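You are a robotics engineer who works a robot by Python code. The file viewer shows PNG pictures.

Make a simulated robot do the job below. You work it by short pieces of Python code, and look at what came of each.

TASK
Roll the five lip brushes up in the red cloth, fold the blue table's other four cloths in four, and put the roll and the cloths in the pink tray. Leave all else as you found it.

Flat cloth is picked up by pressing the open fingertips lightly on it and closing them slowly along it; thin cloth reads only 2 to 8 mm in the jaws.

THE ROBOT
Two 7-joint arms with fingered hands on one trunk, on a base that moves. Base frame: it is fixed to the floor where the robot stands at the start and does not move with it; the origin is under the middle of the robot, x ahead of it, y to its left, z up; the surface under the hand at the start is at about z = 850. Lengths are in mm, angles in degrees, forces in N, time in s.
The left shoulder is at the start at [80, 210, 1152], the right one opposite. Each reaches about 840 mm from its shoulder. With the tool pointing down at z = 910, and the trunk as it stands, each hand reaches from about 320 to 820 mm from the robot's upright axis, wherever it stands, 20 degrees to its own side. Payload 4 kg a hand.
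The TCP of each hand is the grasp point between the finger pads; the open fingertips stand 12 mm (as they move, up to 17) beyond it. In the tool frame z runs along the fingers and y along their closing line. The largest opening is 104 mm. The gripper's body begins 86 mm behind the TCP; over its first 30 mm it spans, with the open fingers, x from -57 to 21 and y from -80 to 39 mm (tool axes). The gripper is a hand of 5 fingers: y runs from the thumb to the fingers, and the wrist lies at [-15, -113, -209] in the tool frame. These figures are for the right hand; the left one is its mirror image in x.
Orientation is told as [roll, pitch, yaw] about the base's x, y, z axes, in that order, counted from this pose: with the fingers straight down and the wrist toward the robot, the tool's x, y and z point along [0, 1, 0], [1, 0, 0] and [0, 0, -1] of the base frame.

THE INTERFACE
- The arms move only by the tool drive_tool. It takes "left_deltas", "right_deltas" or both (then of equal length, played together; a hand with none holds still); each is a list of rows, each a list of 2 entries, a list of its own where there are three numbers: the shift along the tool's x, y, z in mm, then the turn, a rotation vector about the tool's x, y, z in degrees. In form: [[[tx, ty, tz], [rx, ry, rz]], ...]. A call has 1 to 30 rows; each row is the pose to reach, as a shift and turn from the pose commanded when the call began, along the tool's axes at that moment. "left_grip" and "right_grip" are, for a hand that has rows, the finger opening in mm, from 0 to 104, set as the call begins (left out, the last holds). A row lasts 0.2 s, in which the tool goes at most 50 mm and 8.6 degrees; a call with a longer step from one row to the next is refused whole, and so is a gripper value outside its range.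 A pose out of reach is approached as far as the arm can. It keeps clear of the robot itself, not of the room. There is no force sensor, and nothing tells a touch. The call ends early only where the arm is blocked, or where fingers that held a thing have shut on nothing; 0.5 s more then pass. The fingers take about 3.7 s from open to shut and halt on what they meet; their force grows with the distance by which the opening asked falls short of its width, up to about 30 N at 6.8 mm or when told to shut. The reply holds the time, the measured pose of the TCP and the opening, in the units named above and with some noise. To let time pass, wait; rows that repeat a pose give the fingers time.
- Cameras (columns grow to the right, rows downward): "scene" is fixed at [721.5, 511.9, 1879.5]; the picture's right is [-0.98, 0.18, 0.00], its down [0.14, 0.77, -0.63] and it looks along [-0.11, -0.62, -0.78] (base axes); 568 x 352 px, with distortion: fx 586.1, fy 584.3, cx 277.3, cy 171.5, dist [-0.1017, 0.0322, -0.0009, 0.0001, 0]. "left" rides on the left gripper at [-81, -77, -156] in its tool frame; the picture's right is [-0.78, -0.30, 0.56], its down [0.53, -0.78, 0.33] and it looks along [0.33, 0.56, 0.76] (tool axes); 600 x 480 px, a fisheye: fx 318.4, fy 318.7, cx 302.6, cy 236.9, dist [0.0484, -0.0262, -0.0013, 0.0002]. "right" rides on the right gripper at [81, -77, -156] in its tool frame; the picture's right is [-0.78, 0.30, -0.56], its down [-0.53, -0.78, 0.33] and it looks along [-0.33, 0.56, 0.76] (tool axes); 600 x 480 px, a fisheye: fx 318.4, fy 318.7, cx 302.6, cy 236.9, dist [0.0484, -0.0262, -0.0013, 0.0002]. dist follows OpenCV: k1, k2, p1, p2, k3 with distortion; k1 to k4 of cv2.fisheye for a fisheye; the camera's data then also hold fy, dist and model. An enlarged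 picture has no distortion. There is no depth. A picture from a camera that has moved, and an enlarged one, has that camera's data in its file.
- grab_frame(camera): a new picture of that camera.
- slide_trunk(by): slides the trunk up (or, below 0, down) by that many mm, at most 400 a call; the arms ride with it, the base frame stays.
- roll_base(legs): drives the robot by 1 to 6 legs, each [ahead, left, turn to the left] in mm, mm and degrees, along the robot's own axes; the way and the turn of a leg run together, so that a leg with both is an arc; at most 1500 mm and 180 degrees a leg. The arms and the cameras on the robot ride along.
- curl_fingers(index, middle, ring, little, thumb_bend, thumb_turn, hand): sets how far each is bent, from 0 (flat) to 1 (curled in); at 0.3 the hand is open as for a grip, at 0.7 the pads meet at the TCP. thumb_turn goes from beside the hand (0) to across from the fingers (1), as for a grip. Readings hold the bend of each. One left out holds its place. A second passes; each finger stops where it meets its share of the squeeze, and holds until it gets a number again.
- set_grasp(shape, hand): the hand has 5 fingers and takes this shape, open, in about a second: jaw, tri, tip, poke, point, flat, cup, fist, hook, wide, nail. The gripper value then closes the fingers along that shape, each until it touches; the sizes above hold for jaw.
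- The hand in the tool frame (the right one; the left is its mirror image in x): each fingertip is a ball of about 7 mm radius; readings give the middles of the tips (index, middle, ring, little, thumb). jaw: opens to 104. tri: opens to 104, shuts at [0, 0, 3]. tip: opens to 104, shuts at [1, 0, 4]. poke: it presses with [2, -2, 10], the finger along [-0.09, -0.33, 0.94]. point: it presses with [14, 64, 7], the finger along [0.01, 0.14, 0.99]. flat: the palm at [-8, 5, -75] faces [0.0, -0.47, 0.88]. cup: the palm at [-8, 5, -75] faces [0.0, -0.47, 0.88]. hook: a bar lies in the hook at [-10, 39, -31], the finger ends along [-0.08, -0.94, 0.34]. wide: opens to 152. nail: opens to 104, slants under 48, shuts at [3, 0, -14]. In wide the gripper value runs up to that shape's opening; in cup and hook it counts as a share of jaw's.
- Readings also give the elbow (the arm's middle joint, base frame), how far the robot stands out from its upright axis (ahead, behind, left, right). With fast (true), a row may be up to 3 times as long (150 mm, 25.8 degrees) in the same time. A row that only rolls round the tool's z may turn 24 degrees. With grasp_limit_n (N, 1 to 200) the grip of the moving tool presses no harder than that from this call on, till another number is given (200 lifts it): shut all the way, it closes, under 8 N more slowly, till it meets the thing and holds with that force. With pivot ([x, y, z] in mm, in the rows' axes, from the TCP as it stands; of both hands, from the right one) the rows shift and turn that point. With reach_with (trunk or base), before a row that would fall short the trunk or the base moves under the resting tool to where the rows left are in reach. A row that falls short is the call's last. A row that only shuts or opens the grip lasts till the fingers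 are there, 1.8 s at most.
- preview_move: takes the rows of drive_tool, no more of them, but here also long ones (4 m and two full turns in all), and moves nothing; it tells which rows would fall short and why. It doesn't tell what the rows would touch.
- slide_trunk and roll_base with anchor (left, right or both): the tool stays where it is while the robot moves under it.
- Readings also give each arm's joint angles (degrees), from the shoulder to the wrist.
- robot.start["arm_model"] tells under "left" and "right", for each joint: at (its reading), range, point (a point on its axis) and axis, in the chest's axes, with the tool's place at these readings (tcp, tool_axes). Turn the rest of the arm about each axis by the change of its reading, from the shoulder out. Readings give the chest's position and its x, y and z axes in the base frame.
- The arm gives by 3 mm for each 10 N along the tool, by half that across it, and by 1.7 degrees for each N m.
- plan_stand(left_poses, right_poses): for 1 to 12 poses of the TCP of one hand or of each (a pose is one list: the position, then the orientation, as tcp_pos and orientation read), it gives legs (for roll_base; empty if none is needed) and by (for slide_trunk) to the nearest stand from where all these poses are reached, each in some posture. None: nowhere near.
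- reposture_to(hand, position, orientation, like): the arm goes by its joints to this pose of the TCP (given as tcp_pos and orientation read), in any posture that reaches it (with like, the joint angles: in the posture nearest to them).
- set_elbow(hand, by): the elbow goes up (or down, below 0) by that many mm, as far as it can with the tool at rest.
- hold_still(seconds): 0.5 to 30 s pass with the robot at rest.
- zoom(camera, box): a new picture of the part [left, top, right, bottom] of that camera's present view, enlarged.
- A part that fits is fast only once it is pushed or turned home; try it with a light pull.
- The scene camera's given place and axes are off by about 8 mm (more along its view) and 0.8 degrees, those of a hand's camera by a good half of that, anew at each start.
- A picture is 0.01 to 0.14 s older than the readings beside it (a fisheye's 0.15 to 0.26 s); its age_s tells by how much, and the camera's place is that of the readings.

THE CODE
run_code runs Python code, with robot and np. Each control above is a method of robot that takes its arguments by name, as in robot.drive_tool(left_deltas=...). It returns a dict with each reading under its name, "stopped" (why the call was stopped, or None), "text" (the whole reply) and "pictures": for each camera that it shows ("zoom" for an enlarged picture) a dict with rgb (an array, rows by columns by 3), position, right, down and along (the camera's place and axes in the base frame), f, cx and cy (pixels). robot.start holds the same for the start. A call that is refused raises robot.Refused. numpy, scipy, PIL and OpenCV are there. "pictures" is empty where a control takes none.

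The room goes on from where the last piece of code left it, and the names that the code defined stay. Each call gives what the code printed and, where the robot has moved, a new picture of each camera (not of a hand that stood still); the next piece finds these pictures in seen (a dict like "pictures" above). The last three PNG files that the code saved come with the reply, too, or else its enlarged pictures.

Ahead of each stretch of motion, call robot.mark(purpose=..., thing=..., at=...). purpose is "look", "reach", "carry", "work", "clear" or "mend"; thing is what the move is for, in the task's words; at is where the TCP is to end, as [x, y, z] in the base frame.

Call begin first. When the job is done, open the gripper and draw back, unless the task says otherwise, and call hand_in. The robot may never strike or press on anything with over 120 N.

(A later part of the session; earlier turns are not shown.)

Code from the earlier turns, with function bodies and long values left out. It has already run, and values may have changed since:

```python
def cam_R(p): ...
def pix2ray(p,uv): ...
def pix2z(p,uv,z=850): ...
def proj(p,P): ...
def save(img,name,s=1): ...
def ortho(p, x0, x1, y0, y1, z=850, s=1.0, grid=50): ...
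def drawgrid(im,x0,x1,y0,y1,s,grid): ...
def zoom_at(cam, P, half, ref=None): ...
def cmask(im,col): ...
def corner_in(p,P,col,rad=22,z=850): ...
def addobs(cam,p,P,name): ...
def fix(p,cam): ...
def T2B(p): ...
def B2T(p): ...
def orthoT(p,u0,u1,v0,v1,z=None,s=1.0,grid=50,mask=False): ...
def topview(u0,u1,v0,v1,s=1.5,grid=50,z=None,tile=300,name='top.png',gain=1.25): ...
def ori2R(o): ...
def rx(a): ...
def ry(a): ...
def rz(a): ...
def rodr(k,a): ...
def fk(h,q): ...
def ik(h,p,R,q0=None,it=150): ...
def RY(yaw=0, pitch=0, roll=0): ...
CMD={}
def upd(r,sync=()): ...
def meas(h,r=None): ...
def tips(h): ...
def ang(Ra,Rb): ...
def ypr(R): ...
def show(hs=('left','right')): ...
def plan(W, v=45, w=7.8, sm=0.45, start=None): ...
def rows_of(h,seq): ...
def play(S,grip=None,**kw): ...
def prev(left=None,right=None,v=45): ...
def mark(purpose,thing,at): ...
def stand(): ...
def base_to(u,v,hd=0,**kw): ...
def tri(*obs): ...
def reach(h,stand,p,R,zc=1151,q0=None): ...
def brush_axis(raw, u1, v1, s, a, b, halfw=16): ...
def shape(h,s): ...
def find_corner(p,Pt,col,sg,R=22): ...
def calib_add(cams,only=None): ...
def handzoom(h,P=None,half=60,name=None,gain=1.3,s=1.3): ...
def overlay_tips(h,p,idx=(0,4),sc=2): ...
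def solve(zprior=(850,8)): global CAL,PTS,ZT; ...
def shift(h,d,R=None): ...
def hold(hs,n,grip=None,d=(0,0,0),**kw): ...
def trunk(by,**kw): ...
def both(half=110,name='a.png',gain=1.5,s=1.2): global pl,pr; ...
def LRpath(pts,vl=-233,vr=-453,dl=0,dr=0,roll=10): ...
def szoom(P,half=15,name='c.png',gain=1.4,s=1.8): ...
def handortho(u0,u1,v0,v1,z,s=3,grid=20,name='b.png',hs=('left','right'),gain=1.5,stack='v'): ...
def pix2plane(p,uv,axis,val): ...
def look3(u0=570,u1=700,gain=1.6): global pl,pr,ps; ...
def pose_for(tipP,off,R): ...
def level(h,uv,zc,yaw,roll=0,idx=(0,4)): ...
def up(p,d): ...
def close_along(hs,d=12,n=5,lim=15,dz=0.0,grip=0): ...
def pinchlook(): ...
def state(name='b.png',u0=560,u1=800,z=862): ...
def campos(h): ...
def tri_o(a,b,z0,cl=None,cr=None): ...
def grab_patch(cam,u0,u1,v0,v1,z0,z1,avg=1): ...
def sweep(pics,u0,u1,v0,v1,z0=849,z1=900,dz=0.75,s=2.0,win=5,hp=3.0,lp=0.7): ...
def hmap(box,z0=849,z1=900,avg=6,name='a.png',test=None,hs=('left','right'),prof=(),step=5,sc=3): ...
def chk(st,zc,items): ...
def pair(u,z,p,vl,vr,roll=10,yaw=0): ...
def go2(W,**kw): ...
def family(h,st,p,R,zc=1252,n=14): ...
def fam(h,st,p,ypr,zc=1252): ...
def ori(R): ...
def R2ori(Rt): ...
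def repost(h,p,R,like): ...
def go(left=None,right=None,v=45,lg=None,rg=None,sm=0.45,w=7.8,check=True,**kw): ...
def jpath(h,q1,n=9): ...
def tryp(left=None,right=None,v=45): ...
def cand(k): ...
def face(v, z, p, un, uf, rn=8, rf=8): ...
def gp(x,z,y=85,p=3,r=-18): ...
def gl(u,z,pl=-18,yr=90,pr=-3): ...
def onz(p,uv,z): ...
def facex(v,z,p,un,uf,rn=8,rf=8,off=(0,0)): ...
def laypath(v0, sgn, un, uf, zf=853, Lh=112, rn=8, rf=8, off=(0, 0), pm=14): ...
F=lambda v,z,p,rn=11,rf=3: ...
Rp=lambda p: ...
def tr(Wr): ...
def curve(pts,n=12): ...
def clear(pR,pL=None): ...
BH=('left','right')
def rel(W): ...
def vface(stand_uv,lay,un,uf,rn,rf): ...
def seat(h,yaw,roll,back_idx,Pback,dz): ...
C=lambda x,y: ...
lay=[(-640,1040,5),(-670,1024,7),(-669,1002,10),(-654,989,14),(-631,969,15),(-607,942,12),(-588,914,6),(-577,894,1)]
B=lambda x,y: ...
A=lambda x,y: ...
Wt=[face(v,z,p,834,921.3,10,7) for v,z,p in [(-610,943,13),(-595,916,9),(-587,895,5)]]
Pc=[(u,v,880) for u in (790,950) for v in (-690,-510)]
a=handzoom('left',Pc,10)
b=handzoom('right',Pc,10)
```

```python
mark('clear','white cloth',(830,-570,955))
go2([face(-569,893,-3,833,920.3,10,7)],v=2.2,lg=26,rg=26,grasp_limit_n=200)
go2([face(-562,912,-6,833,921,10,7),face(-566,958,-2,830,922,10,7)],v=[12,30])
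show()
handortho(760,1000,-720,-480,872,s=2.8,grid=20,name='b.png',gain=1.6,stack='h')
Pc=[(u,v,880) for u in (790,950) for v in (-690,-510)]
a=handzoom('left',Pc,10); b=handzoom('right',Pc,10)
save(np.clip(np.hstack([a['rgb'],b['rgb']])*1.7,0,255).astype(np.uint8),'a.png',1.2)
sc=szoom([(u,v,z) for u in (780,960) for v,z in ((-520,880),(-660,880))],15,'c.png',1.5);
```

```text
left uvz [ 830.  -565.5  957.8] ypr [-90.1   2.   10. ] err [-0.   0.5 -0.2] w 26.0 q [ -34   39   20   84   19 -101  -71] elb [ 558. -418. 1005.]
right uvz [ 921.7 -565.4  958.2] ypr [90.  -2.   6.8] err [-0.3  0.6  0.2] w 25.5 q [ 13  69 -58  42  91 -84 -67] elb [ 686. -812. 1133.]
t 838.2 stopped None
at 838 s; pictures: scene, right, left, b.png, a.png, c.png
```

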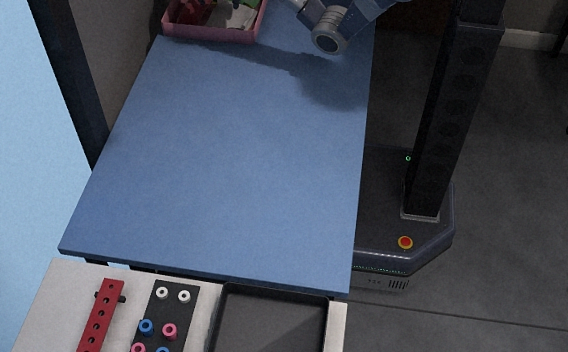

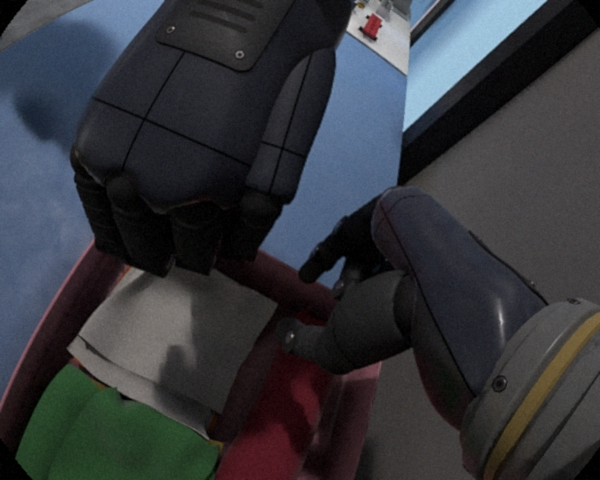

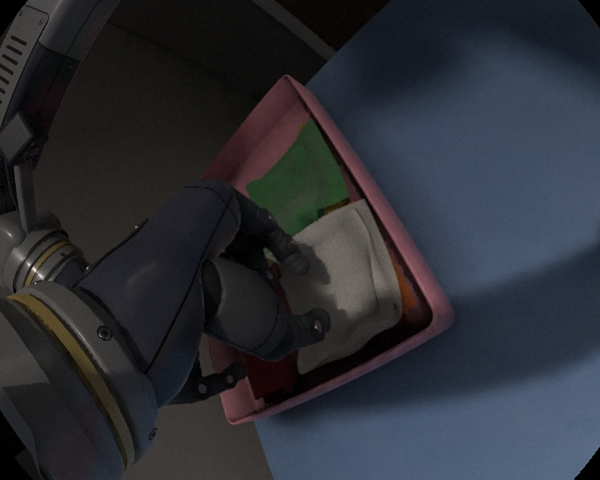

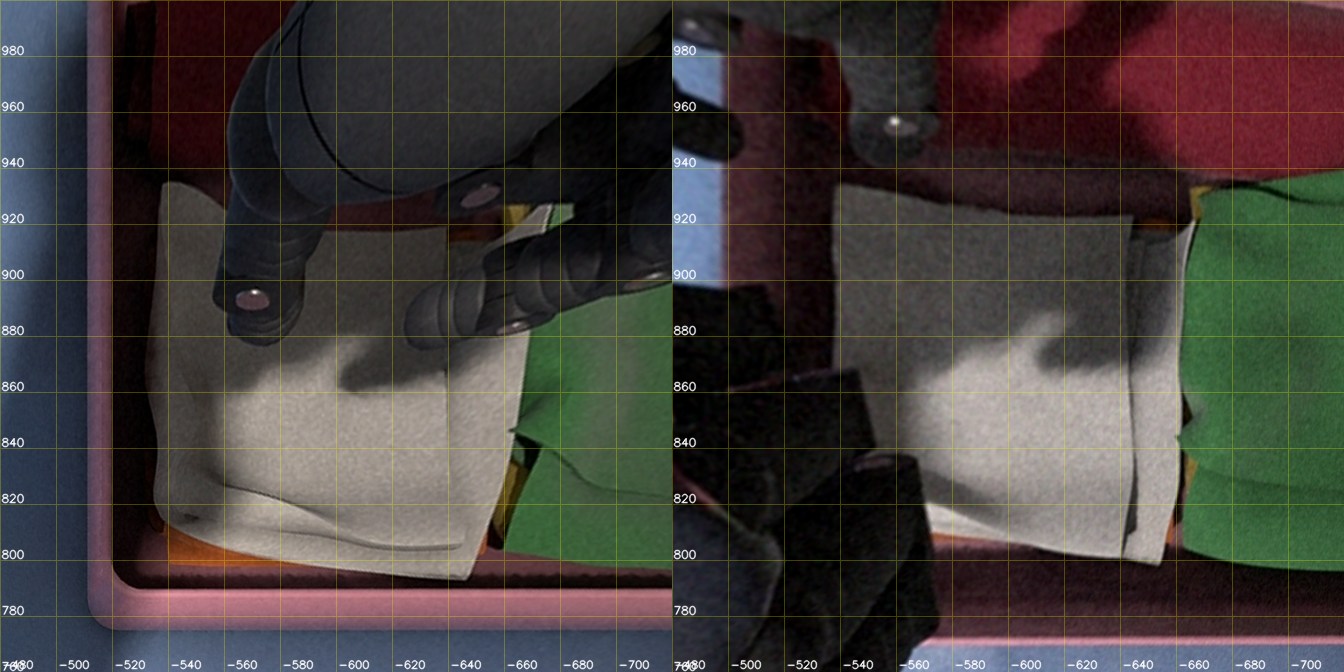

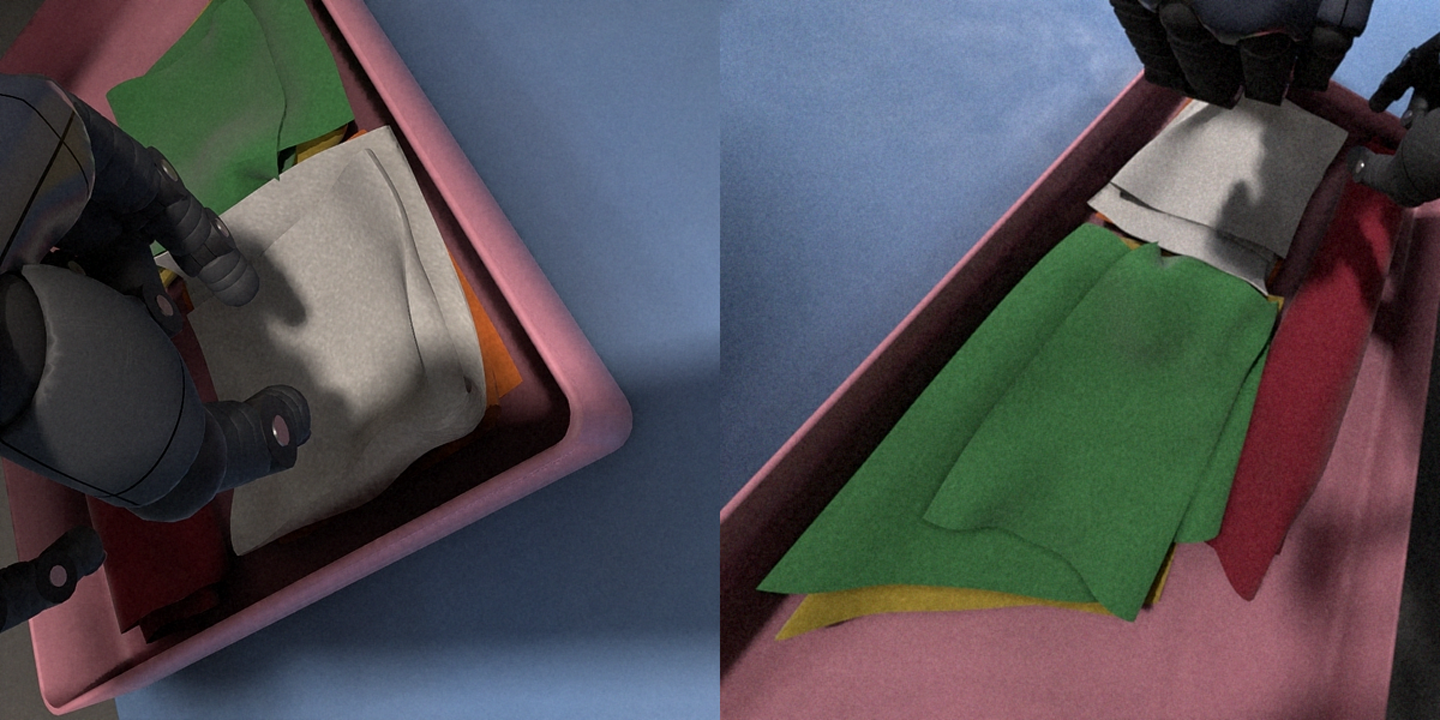

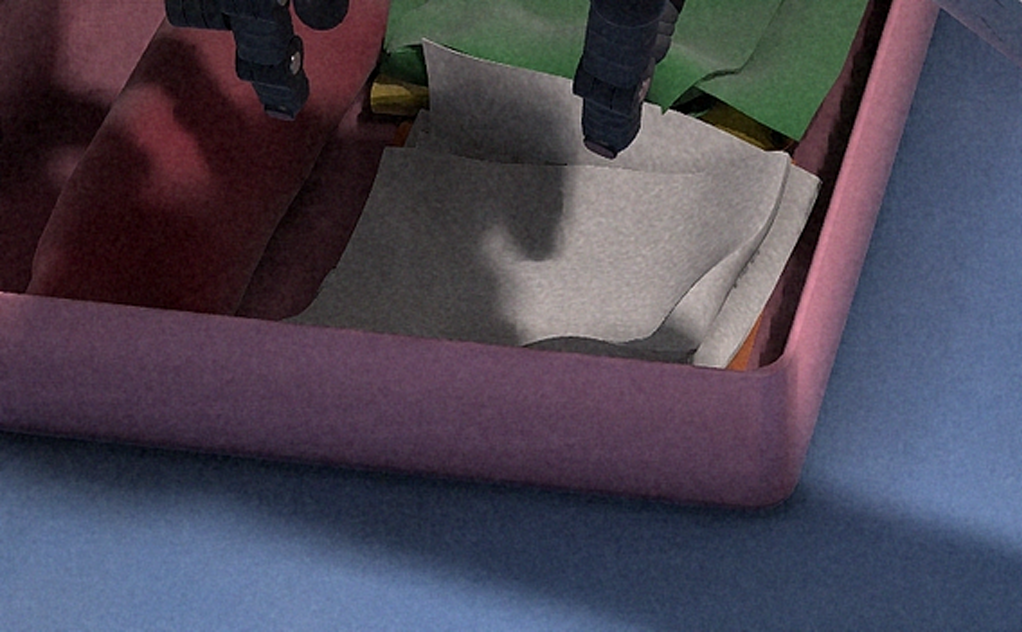

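```python
z1=handzoom('left',[(800,-530,870),(940,-530,870),(800,-580,880),(940,-580,880)],6,name='a.png',gain=2.6,s=1.7)
z2=handzoom('right',[(880,-530,870),(945,-530,870),(880,-590,880),(945,-590,880)],8,name='b.png',gain=2.8,s=1.5)
```

```text
at 838 s; pictures: a.png, b.png
```

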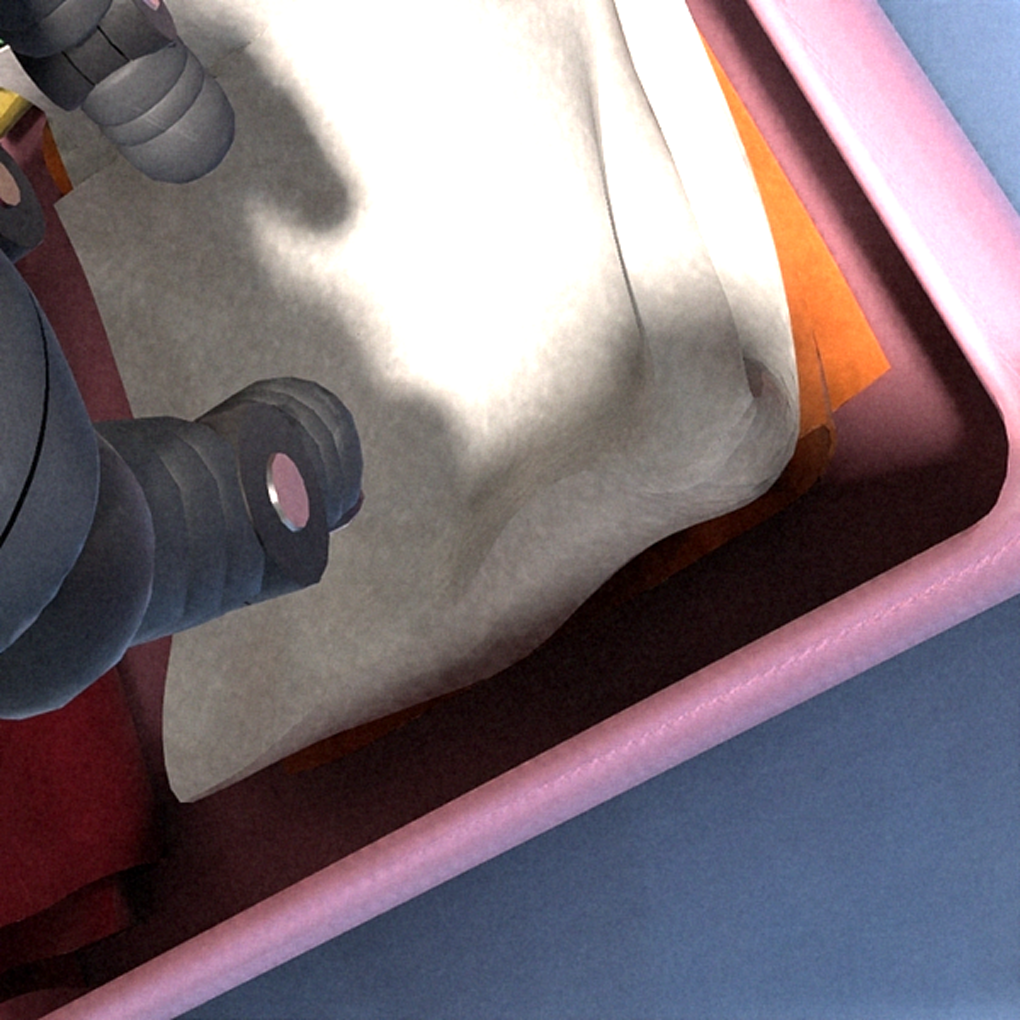

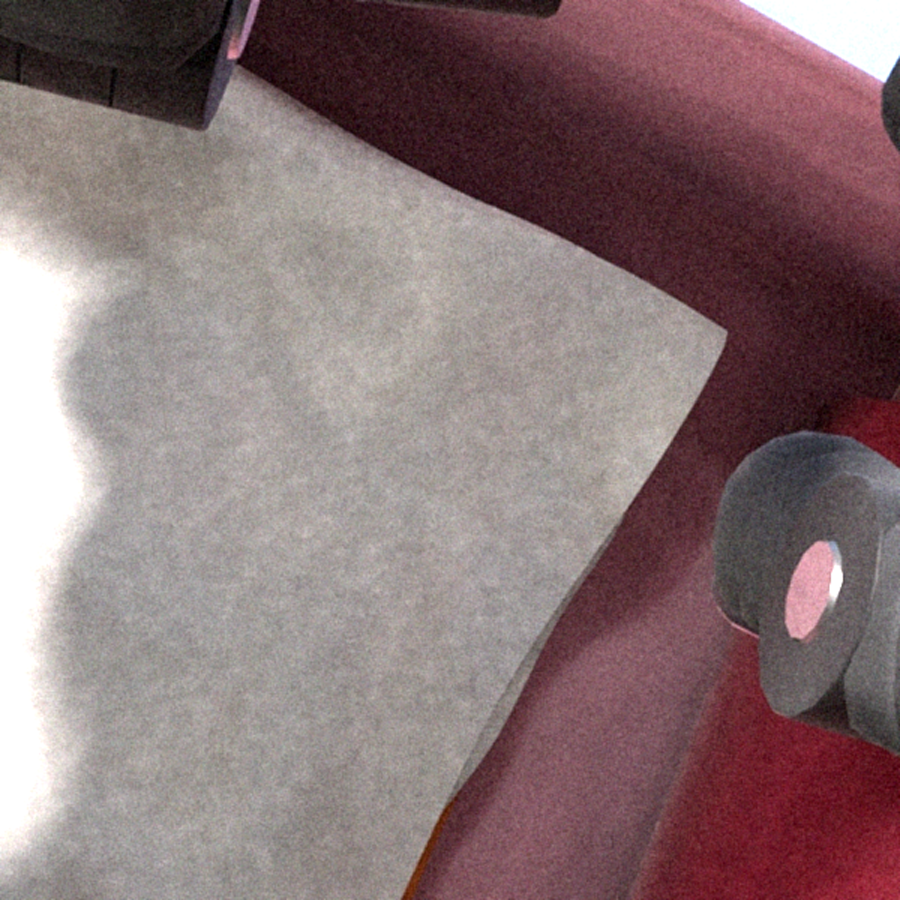

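```python
zs,V=hmap((790,945,-680,-520),z0=852,z1=905,avg=6,name='a.png',test=(810,860,-640,-570),prof=(-545,-560,-580,-600,-630),step=10,sc=2)
sc=szoom([(u,v,z) for u in (780,960) for v,z in ((-520,880),(-660,880))],15,None)
print('crest far',tri((z1,(186/1.7,800/1.7)),(z2,(727/1.5,330/1.5))))
print('ridge',tri((z1,(645/1.7,385/1.7)),(sc,(655/1.8,335/1.8))))
```

```text
epi 0.5 [0.33, 0.32, 0.31, 0.35, 0.48, 0.59, 0.52, 0.37, 0.32]
-545 943:890? 933:872 923:871? 913:871? 903:889? 893:874? 883:868? 873:864? 863:860? 853:880? 843:878? 833:852? 823:902? 813:868? 803:892 793:904?
-560 943:869? 933:866 923:872? 913:872? 903:858 893:884 883:860 873:860 863:860 853:862 843:862 833:863 823:873? 813:878? 803:879? 793:873?
-580 943:864? 933:858? 923:868? 913:860 903:871? 893:893? 883:853? 873:858 863:859 853:859 843:860 833:865 823:892? 813:860 803:866 793:890?
-600 943:900? 933:892? 923:880 913:879? 903:860? 893:860 883:858 873:858 863:858 853:859 843:859 833:860 823:853? 813:875? 803:856 793:901
-630 943:895? 933:884? 923:862 913:862 903:892? 893:888? 883:862? 873:860 863:862 853:861 843:862 833:863 823:867 813:875 803:878 793:856?
crest far (array([ 934.6, -537.7,  870.3]), [0.2, 0.2])
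ridge (array([ 823.6, -551. ,  882.2]), [1.3, 1.3])
at 838 s; pictures: a.png
```

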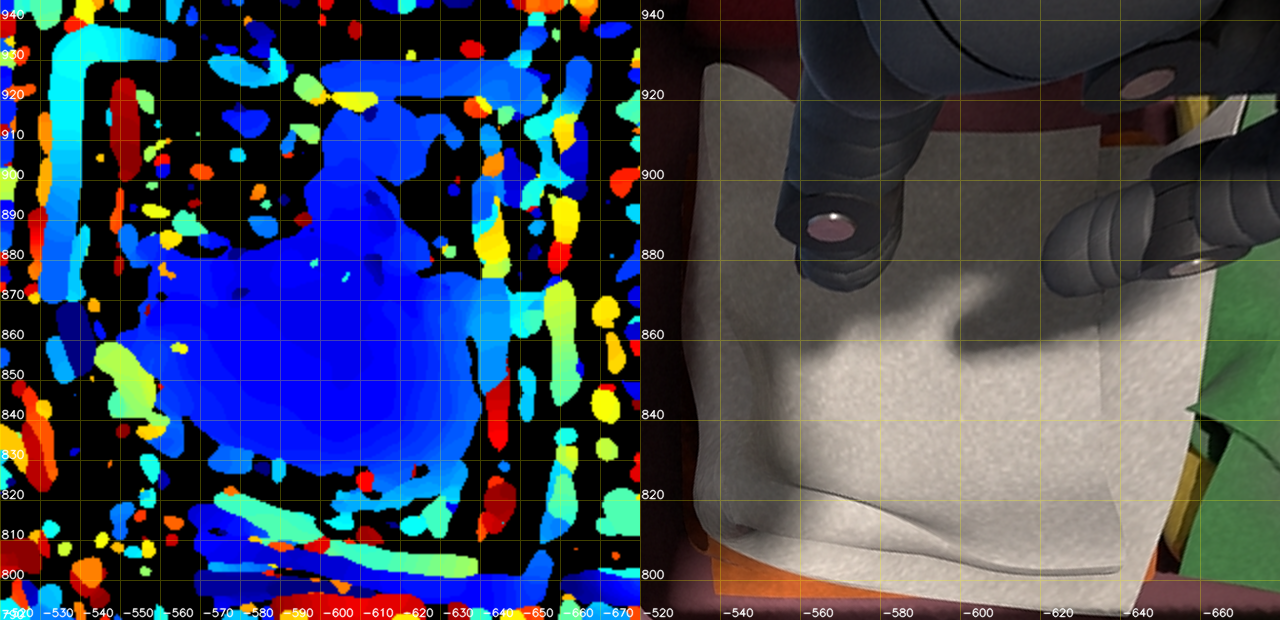

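```python
z1=handzoom('left',[(945,-520,865),(1030,-520,865),(945,-570,880),(1030,-570,880)],8,name='a.png',gain=3.2,s=1.3)
z2=handzoom('right',[(790,-660,870),(1040,-660,870),(790,-840,870),(1040,-840,870)],5,name='b.png',gain=2.0,s=1.6)
sc=szoom([(u,v,z) for u in (780,1045) for v,z in ((-510,860),(-740,870))],10,'c.png',1.7);
```

```text
at 838 s; pictures: a.png, b.png, c.png
```

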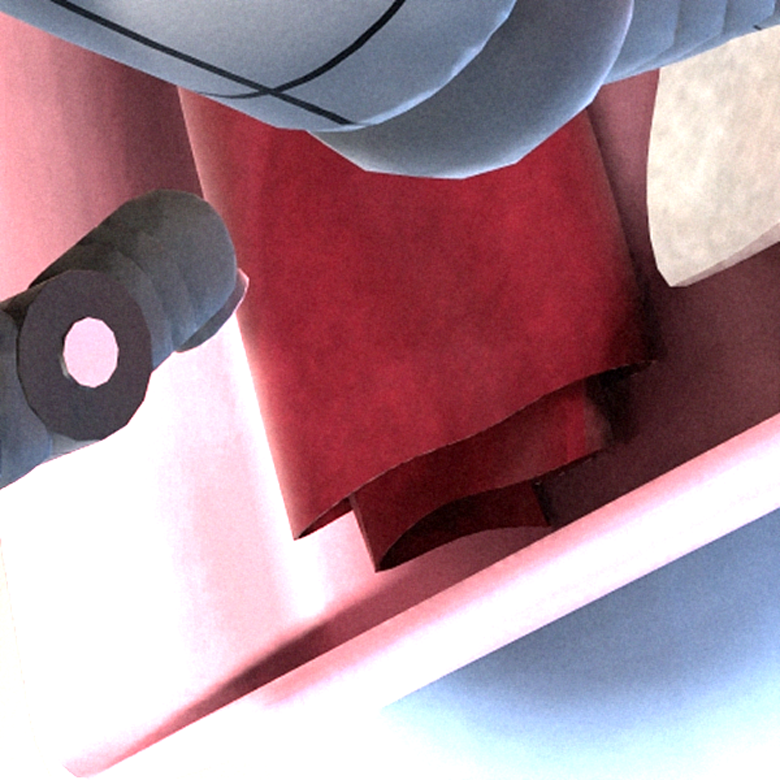

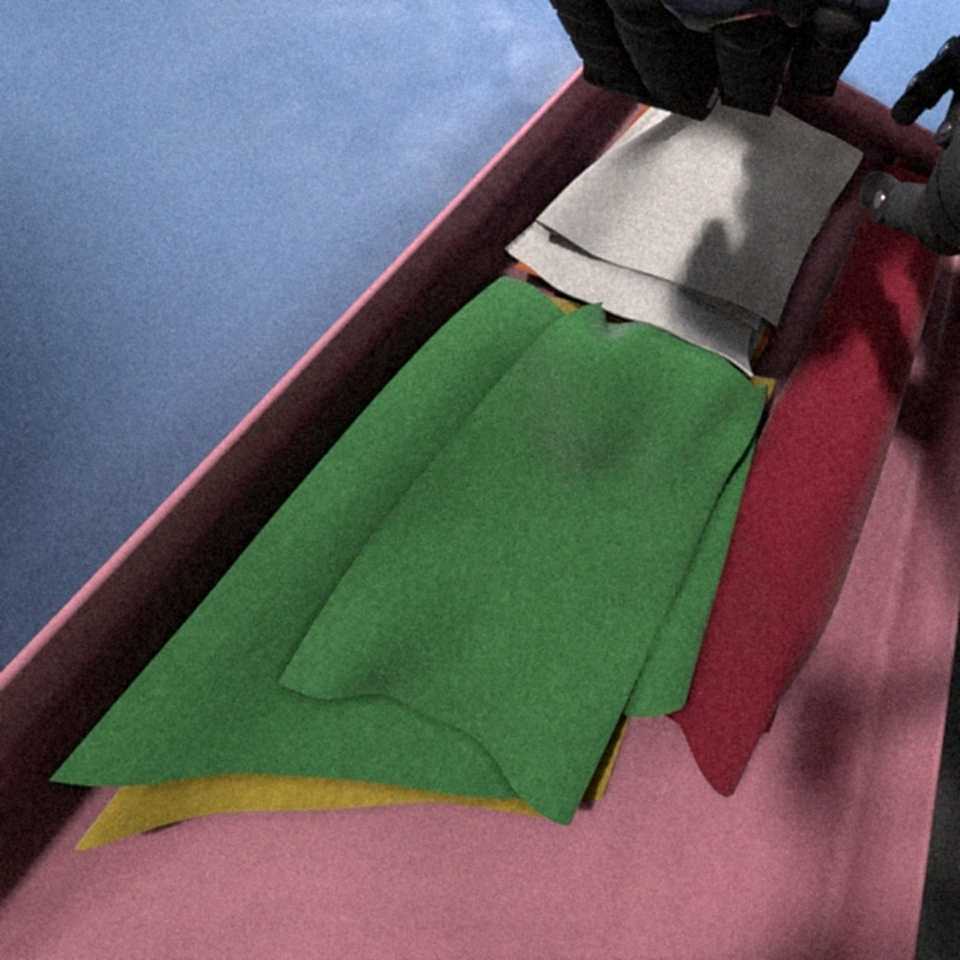

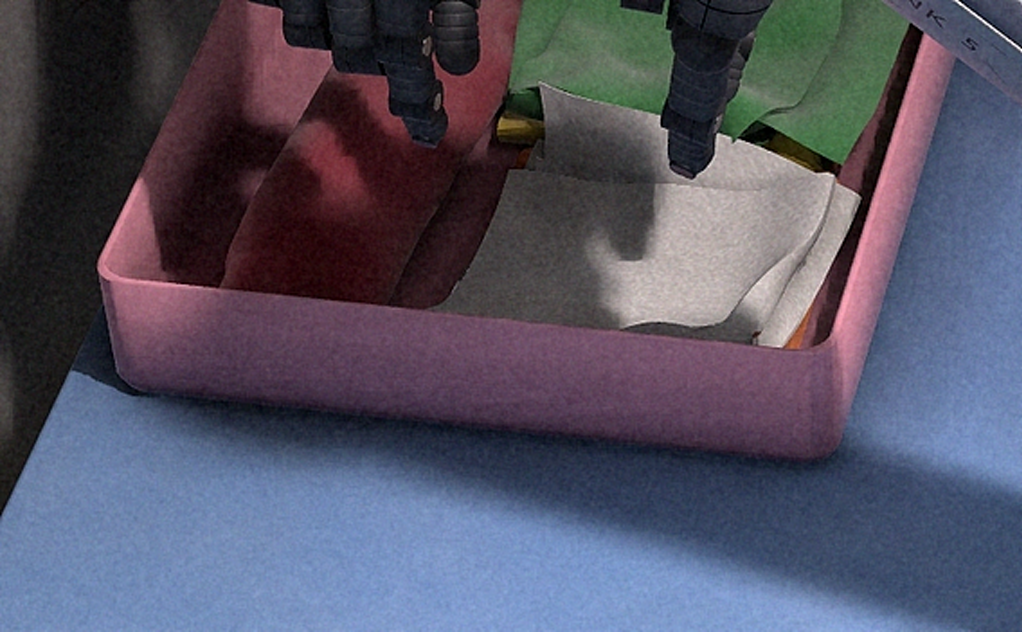

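```python
mark('clear','pink tray',(620,-580,990))
W=[face(-585,990,3,815,918,10,7)]
print(tryp([w[0] for w in W],[w[1] for w in W]))
go2(W,v=20,lg=60,rg=60)
base_to(130,-523)
for h in BH: CMD[h]=meas(h)
show()
topview(450,1060,-860,200,s=1.2,grid=50,name='top.png',gain=1.3)
z1=handzoom('left',[(u,v,870) for u in (780,1045) for v in (-510,-855)],5,name='a.png',gain=1.8,s=1.5)
z2=handzoom('right',[(u,v,870) for u in (780,1045) for v in (-510,-855)],5,name='b.png',gain=1.8,s=1.5)
```

```text
(2, 'every row is in reach')
stand (np.float64(129.6), np.float64(-522.9), -0.2) None
left uvz [ 604.  -589.3  989.8] ypr [-90.8  -3.2  10.1] err [0. 0. 0.] w 59.5 q [ -36   39   22   88   22 -103  -67] elb [ 348. -427. 1006.]
right uvz [ 706.7 -590.2  989.9] ypr [89.3  3.   7. ] err [0. 0. 0.] w 59.3 q [ 14  73 -59  45  89 -89 -62] elb [ 478. -824. 1150.]
t 841.6 stopped None
at 842 s; pictures: scene, right, left, top.png, a.png, b.png
```

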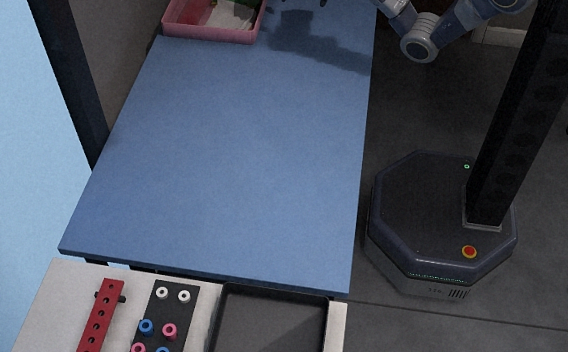

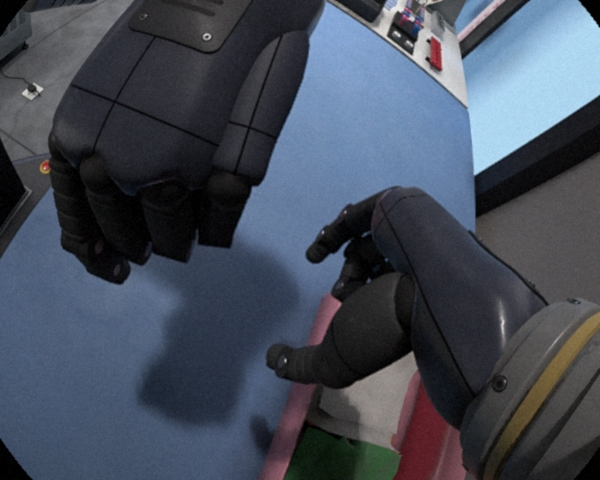

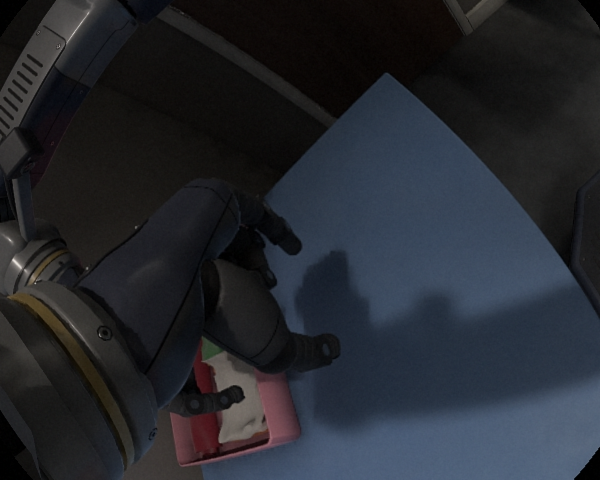

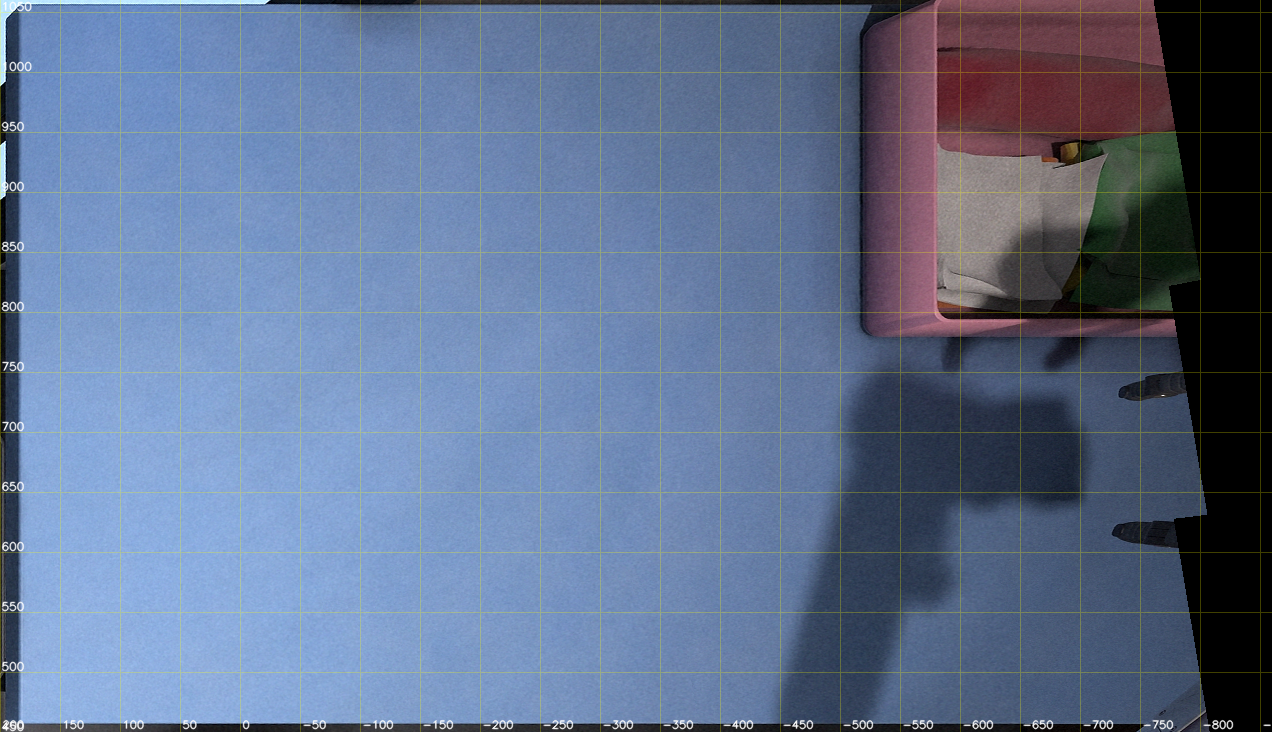

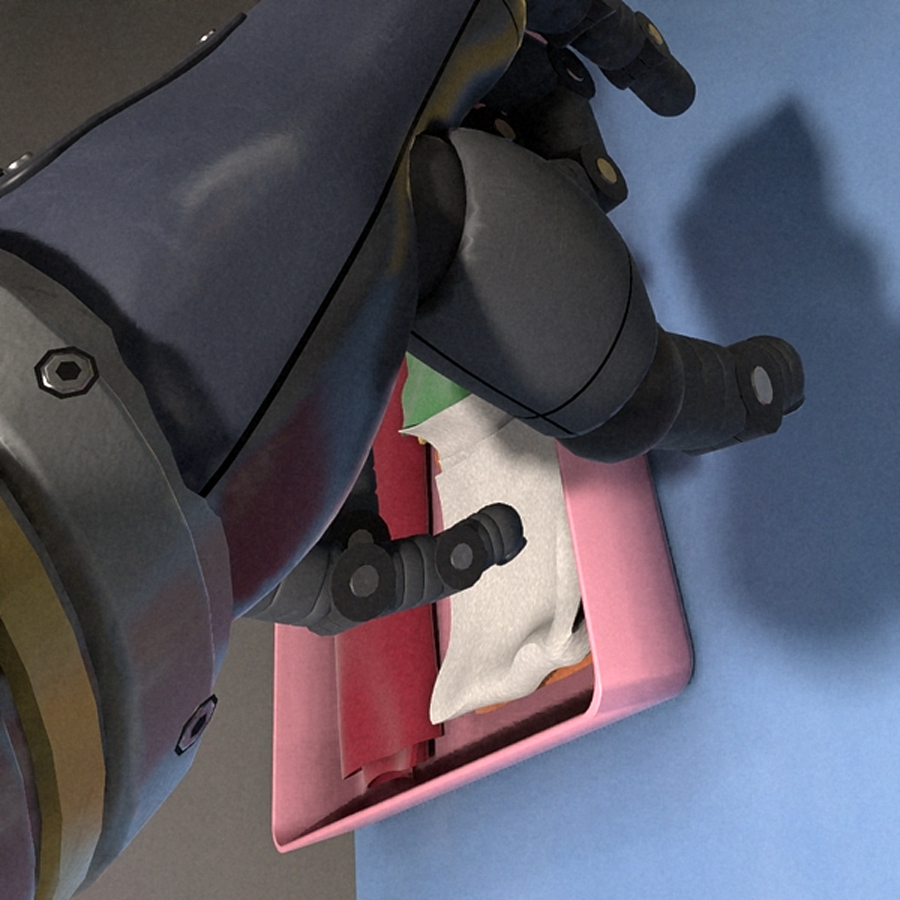

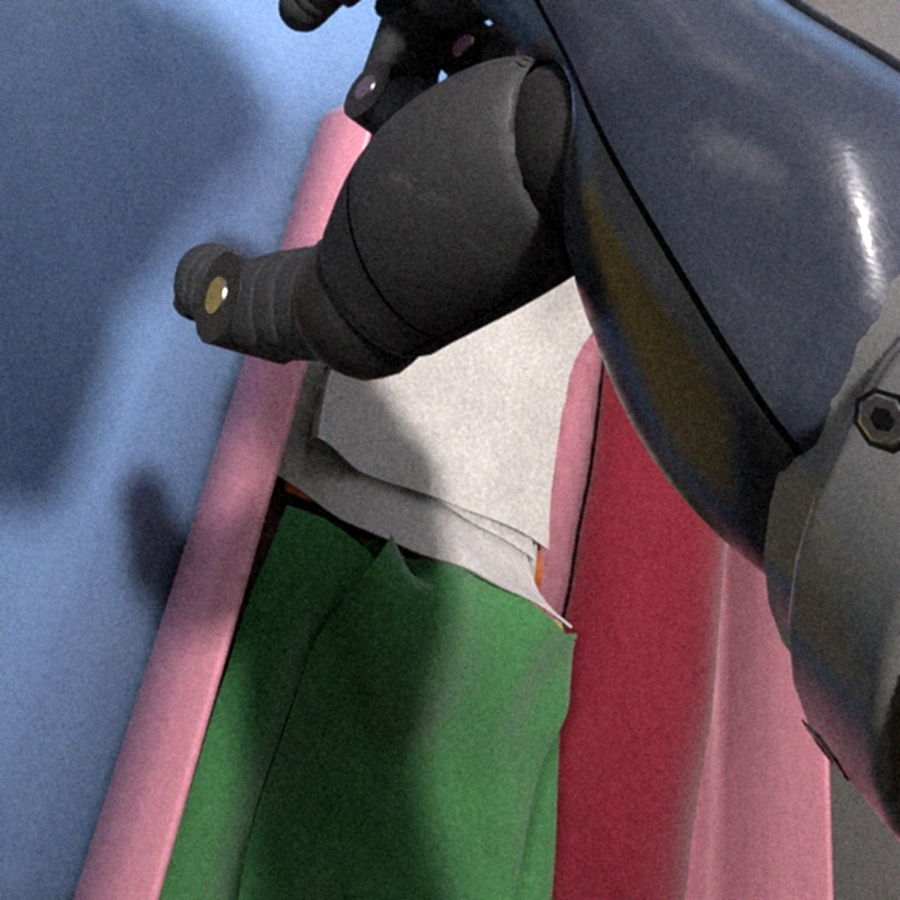

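```python
s0=robot.start['pictures']['scene']['rgb']; s1=robot.grab_frame(camera='scene')['pictures']['scene']['rgb']
save(np.vstack([s0,s1]),'a.png',1.6)
```

```text
at 842 s; pictures: a.png
```

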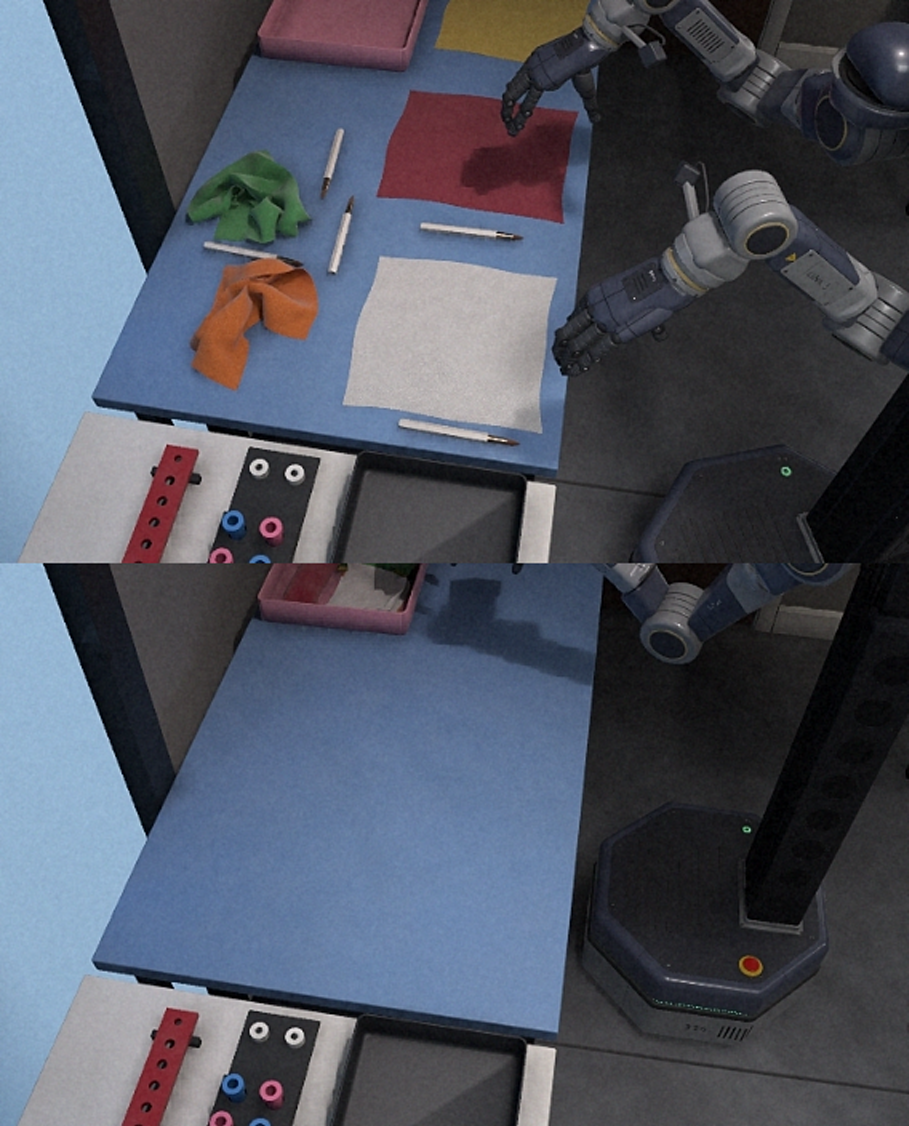

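Request:
hand_in()

```text
Handed in.
```

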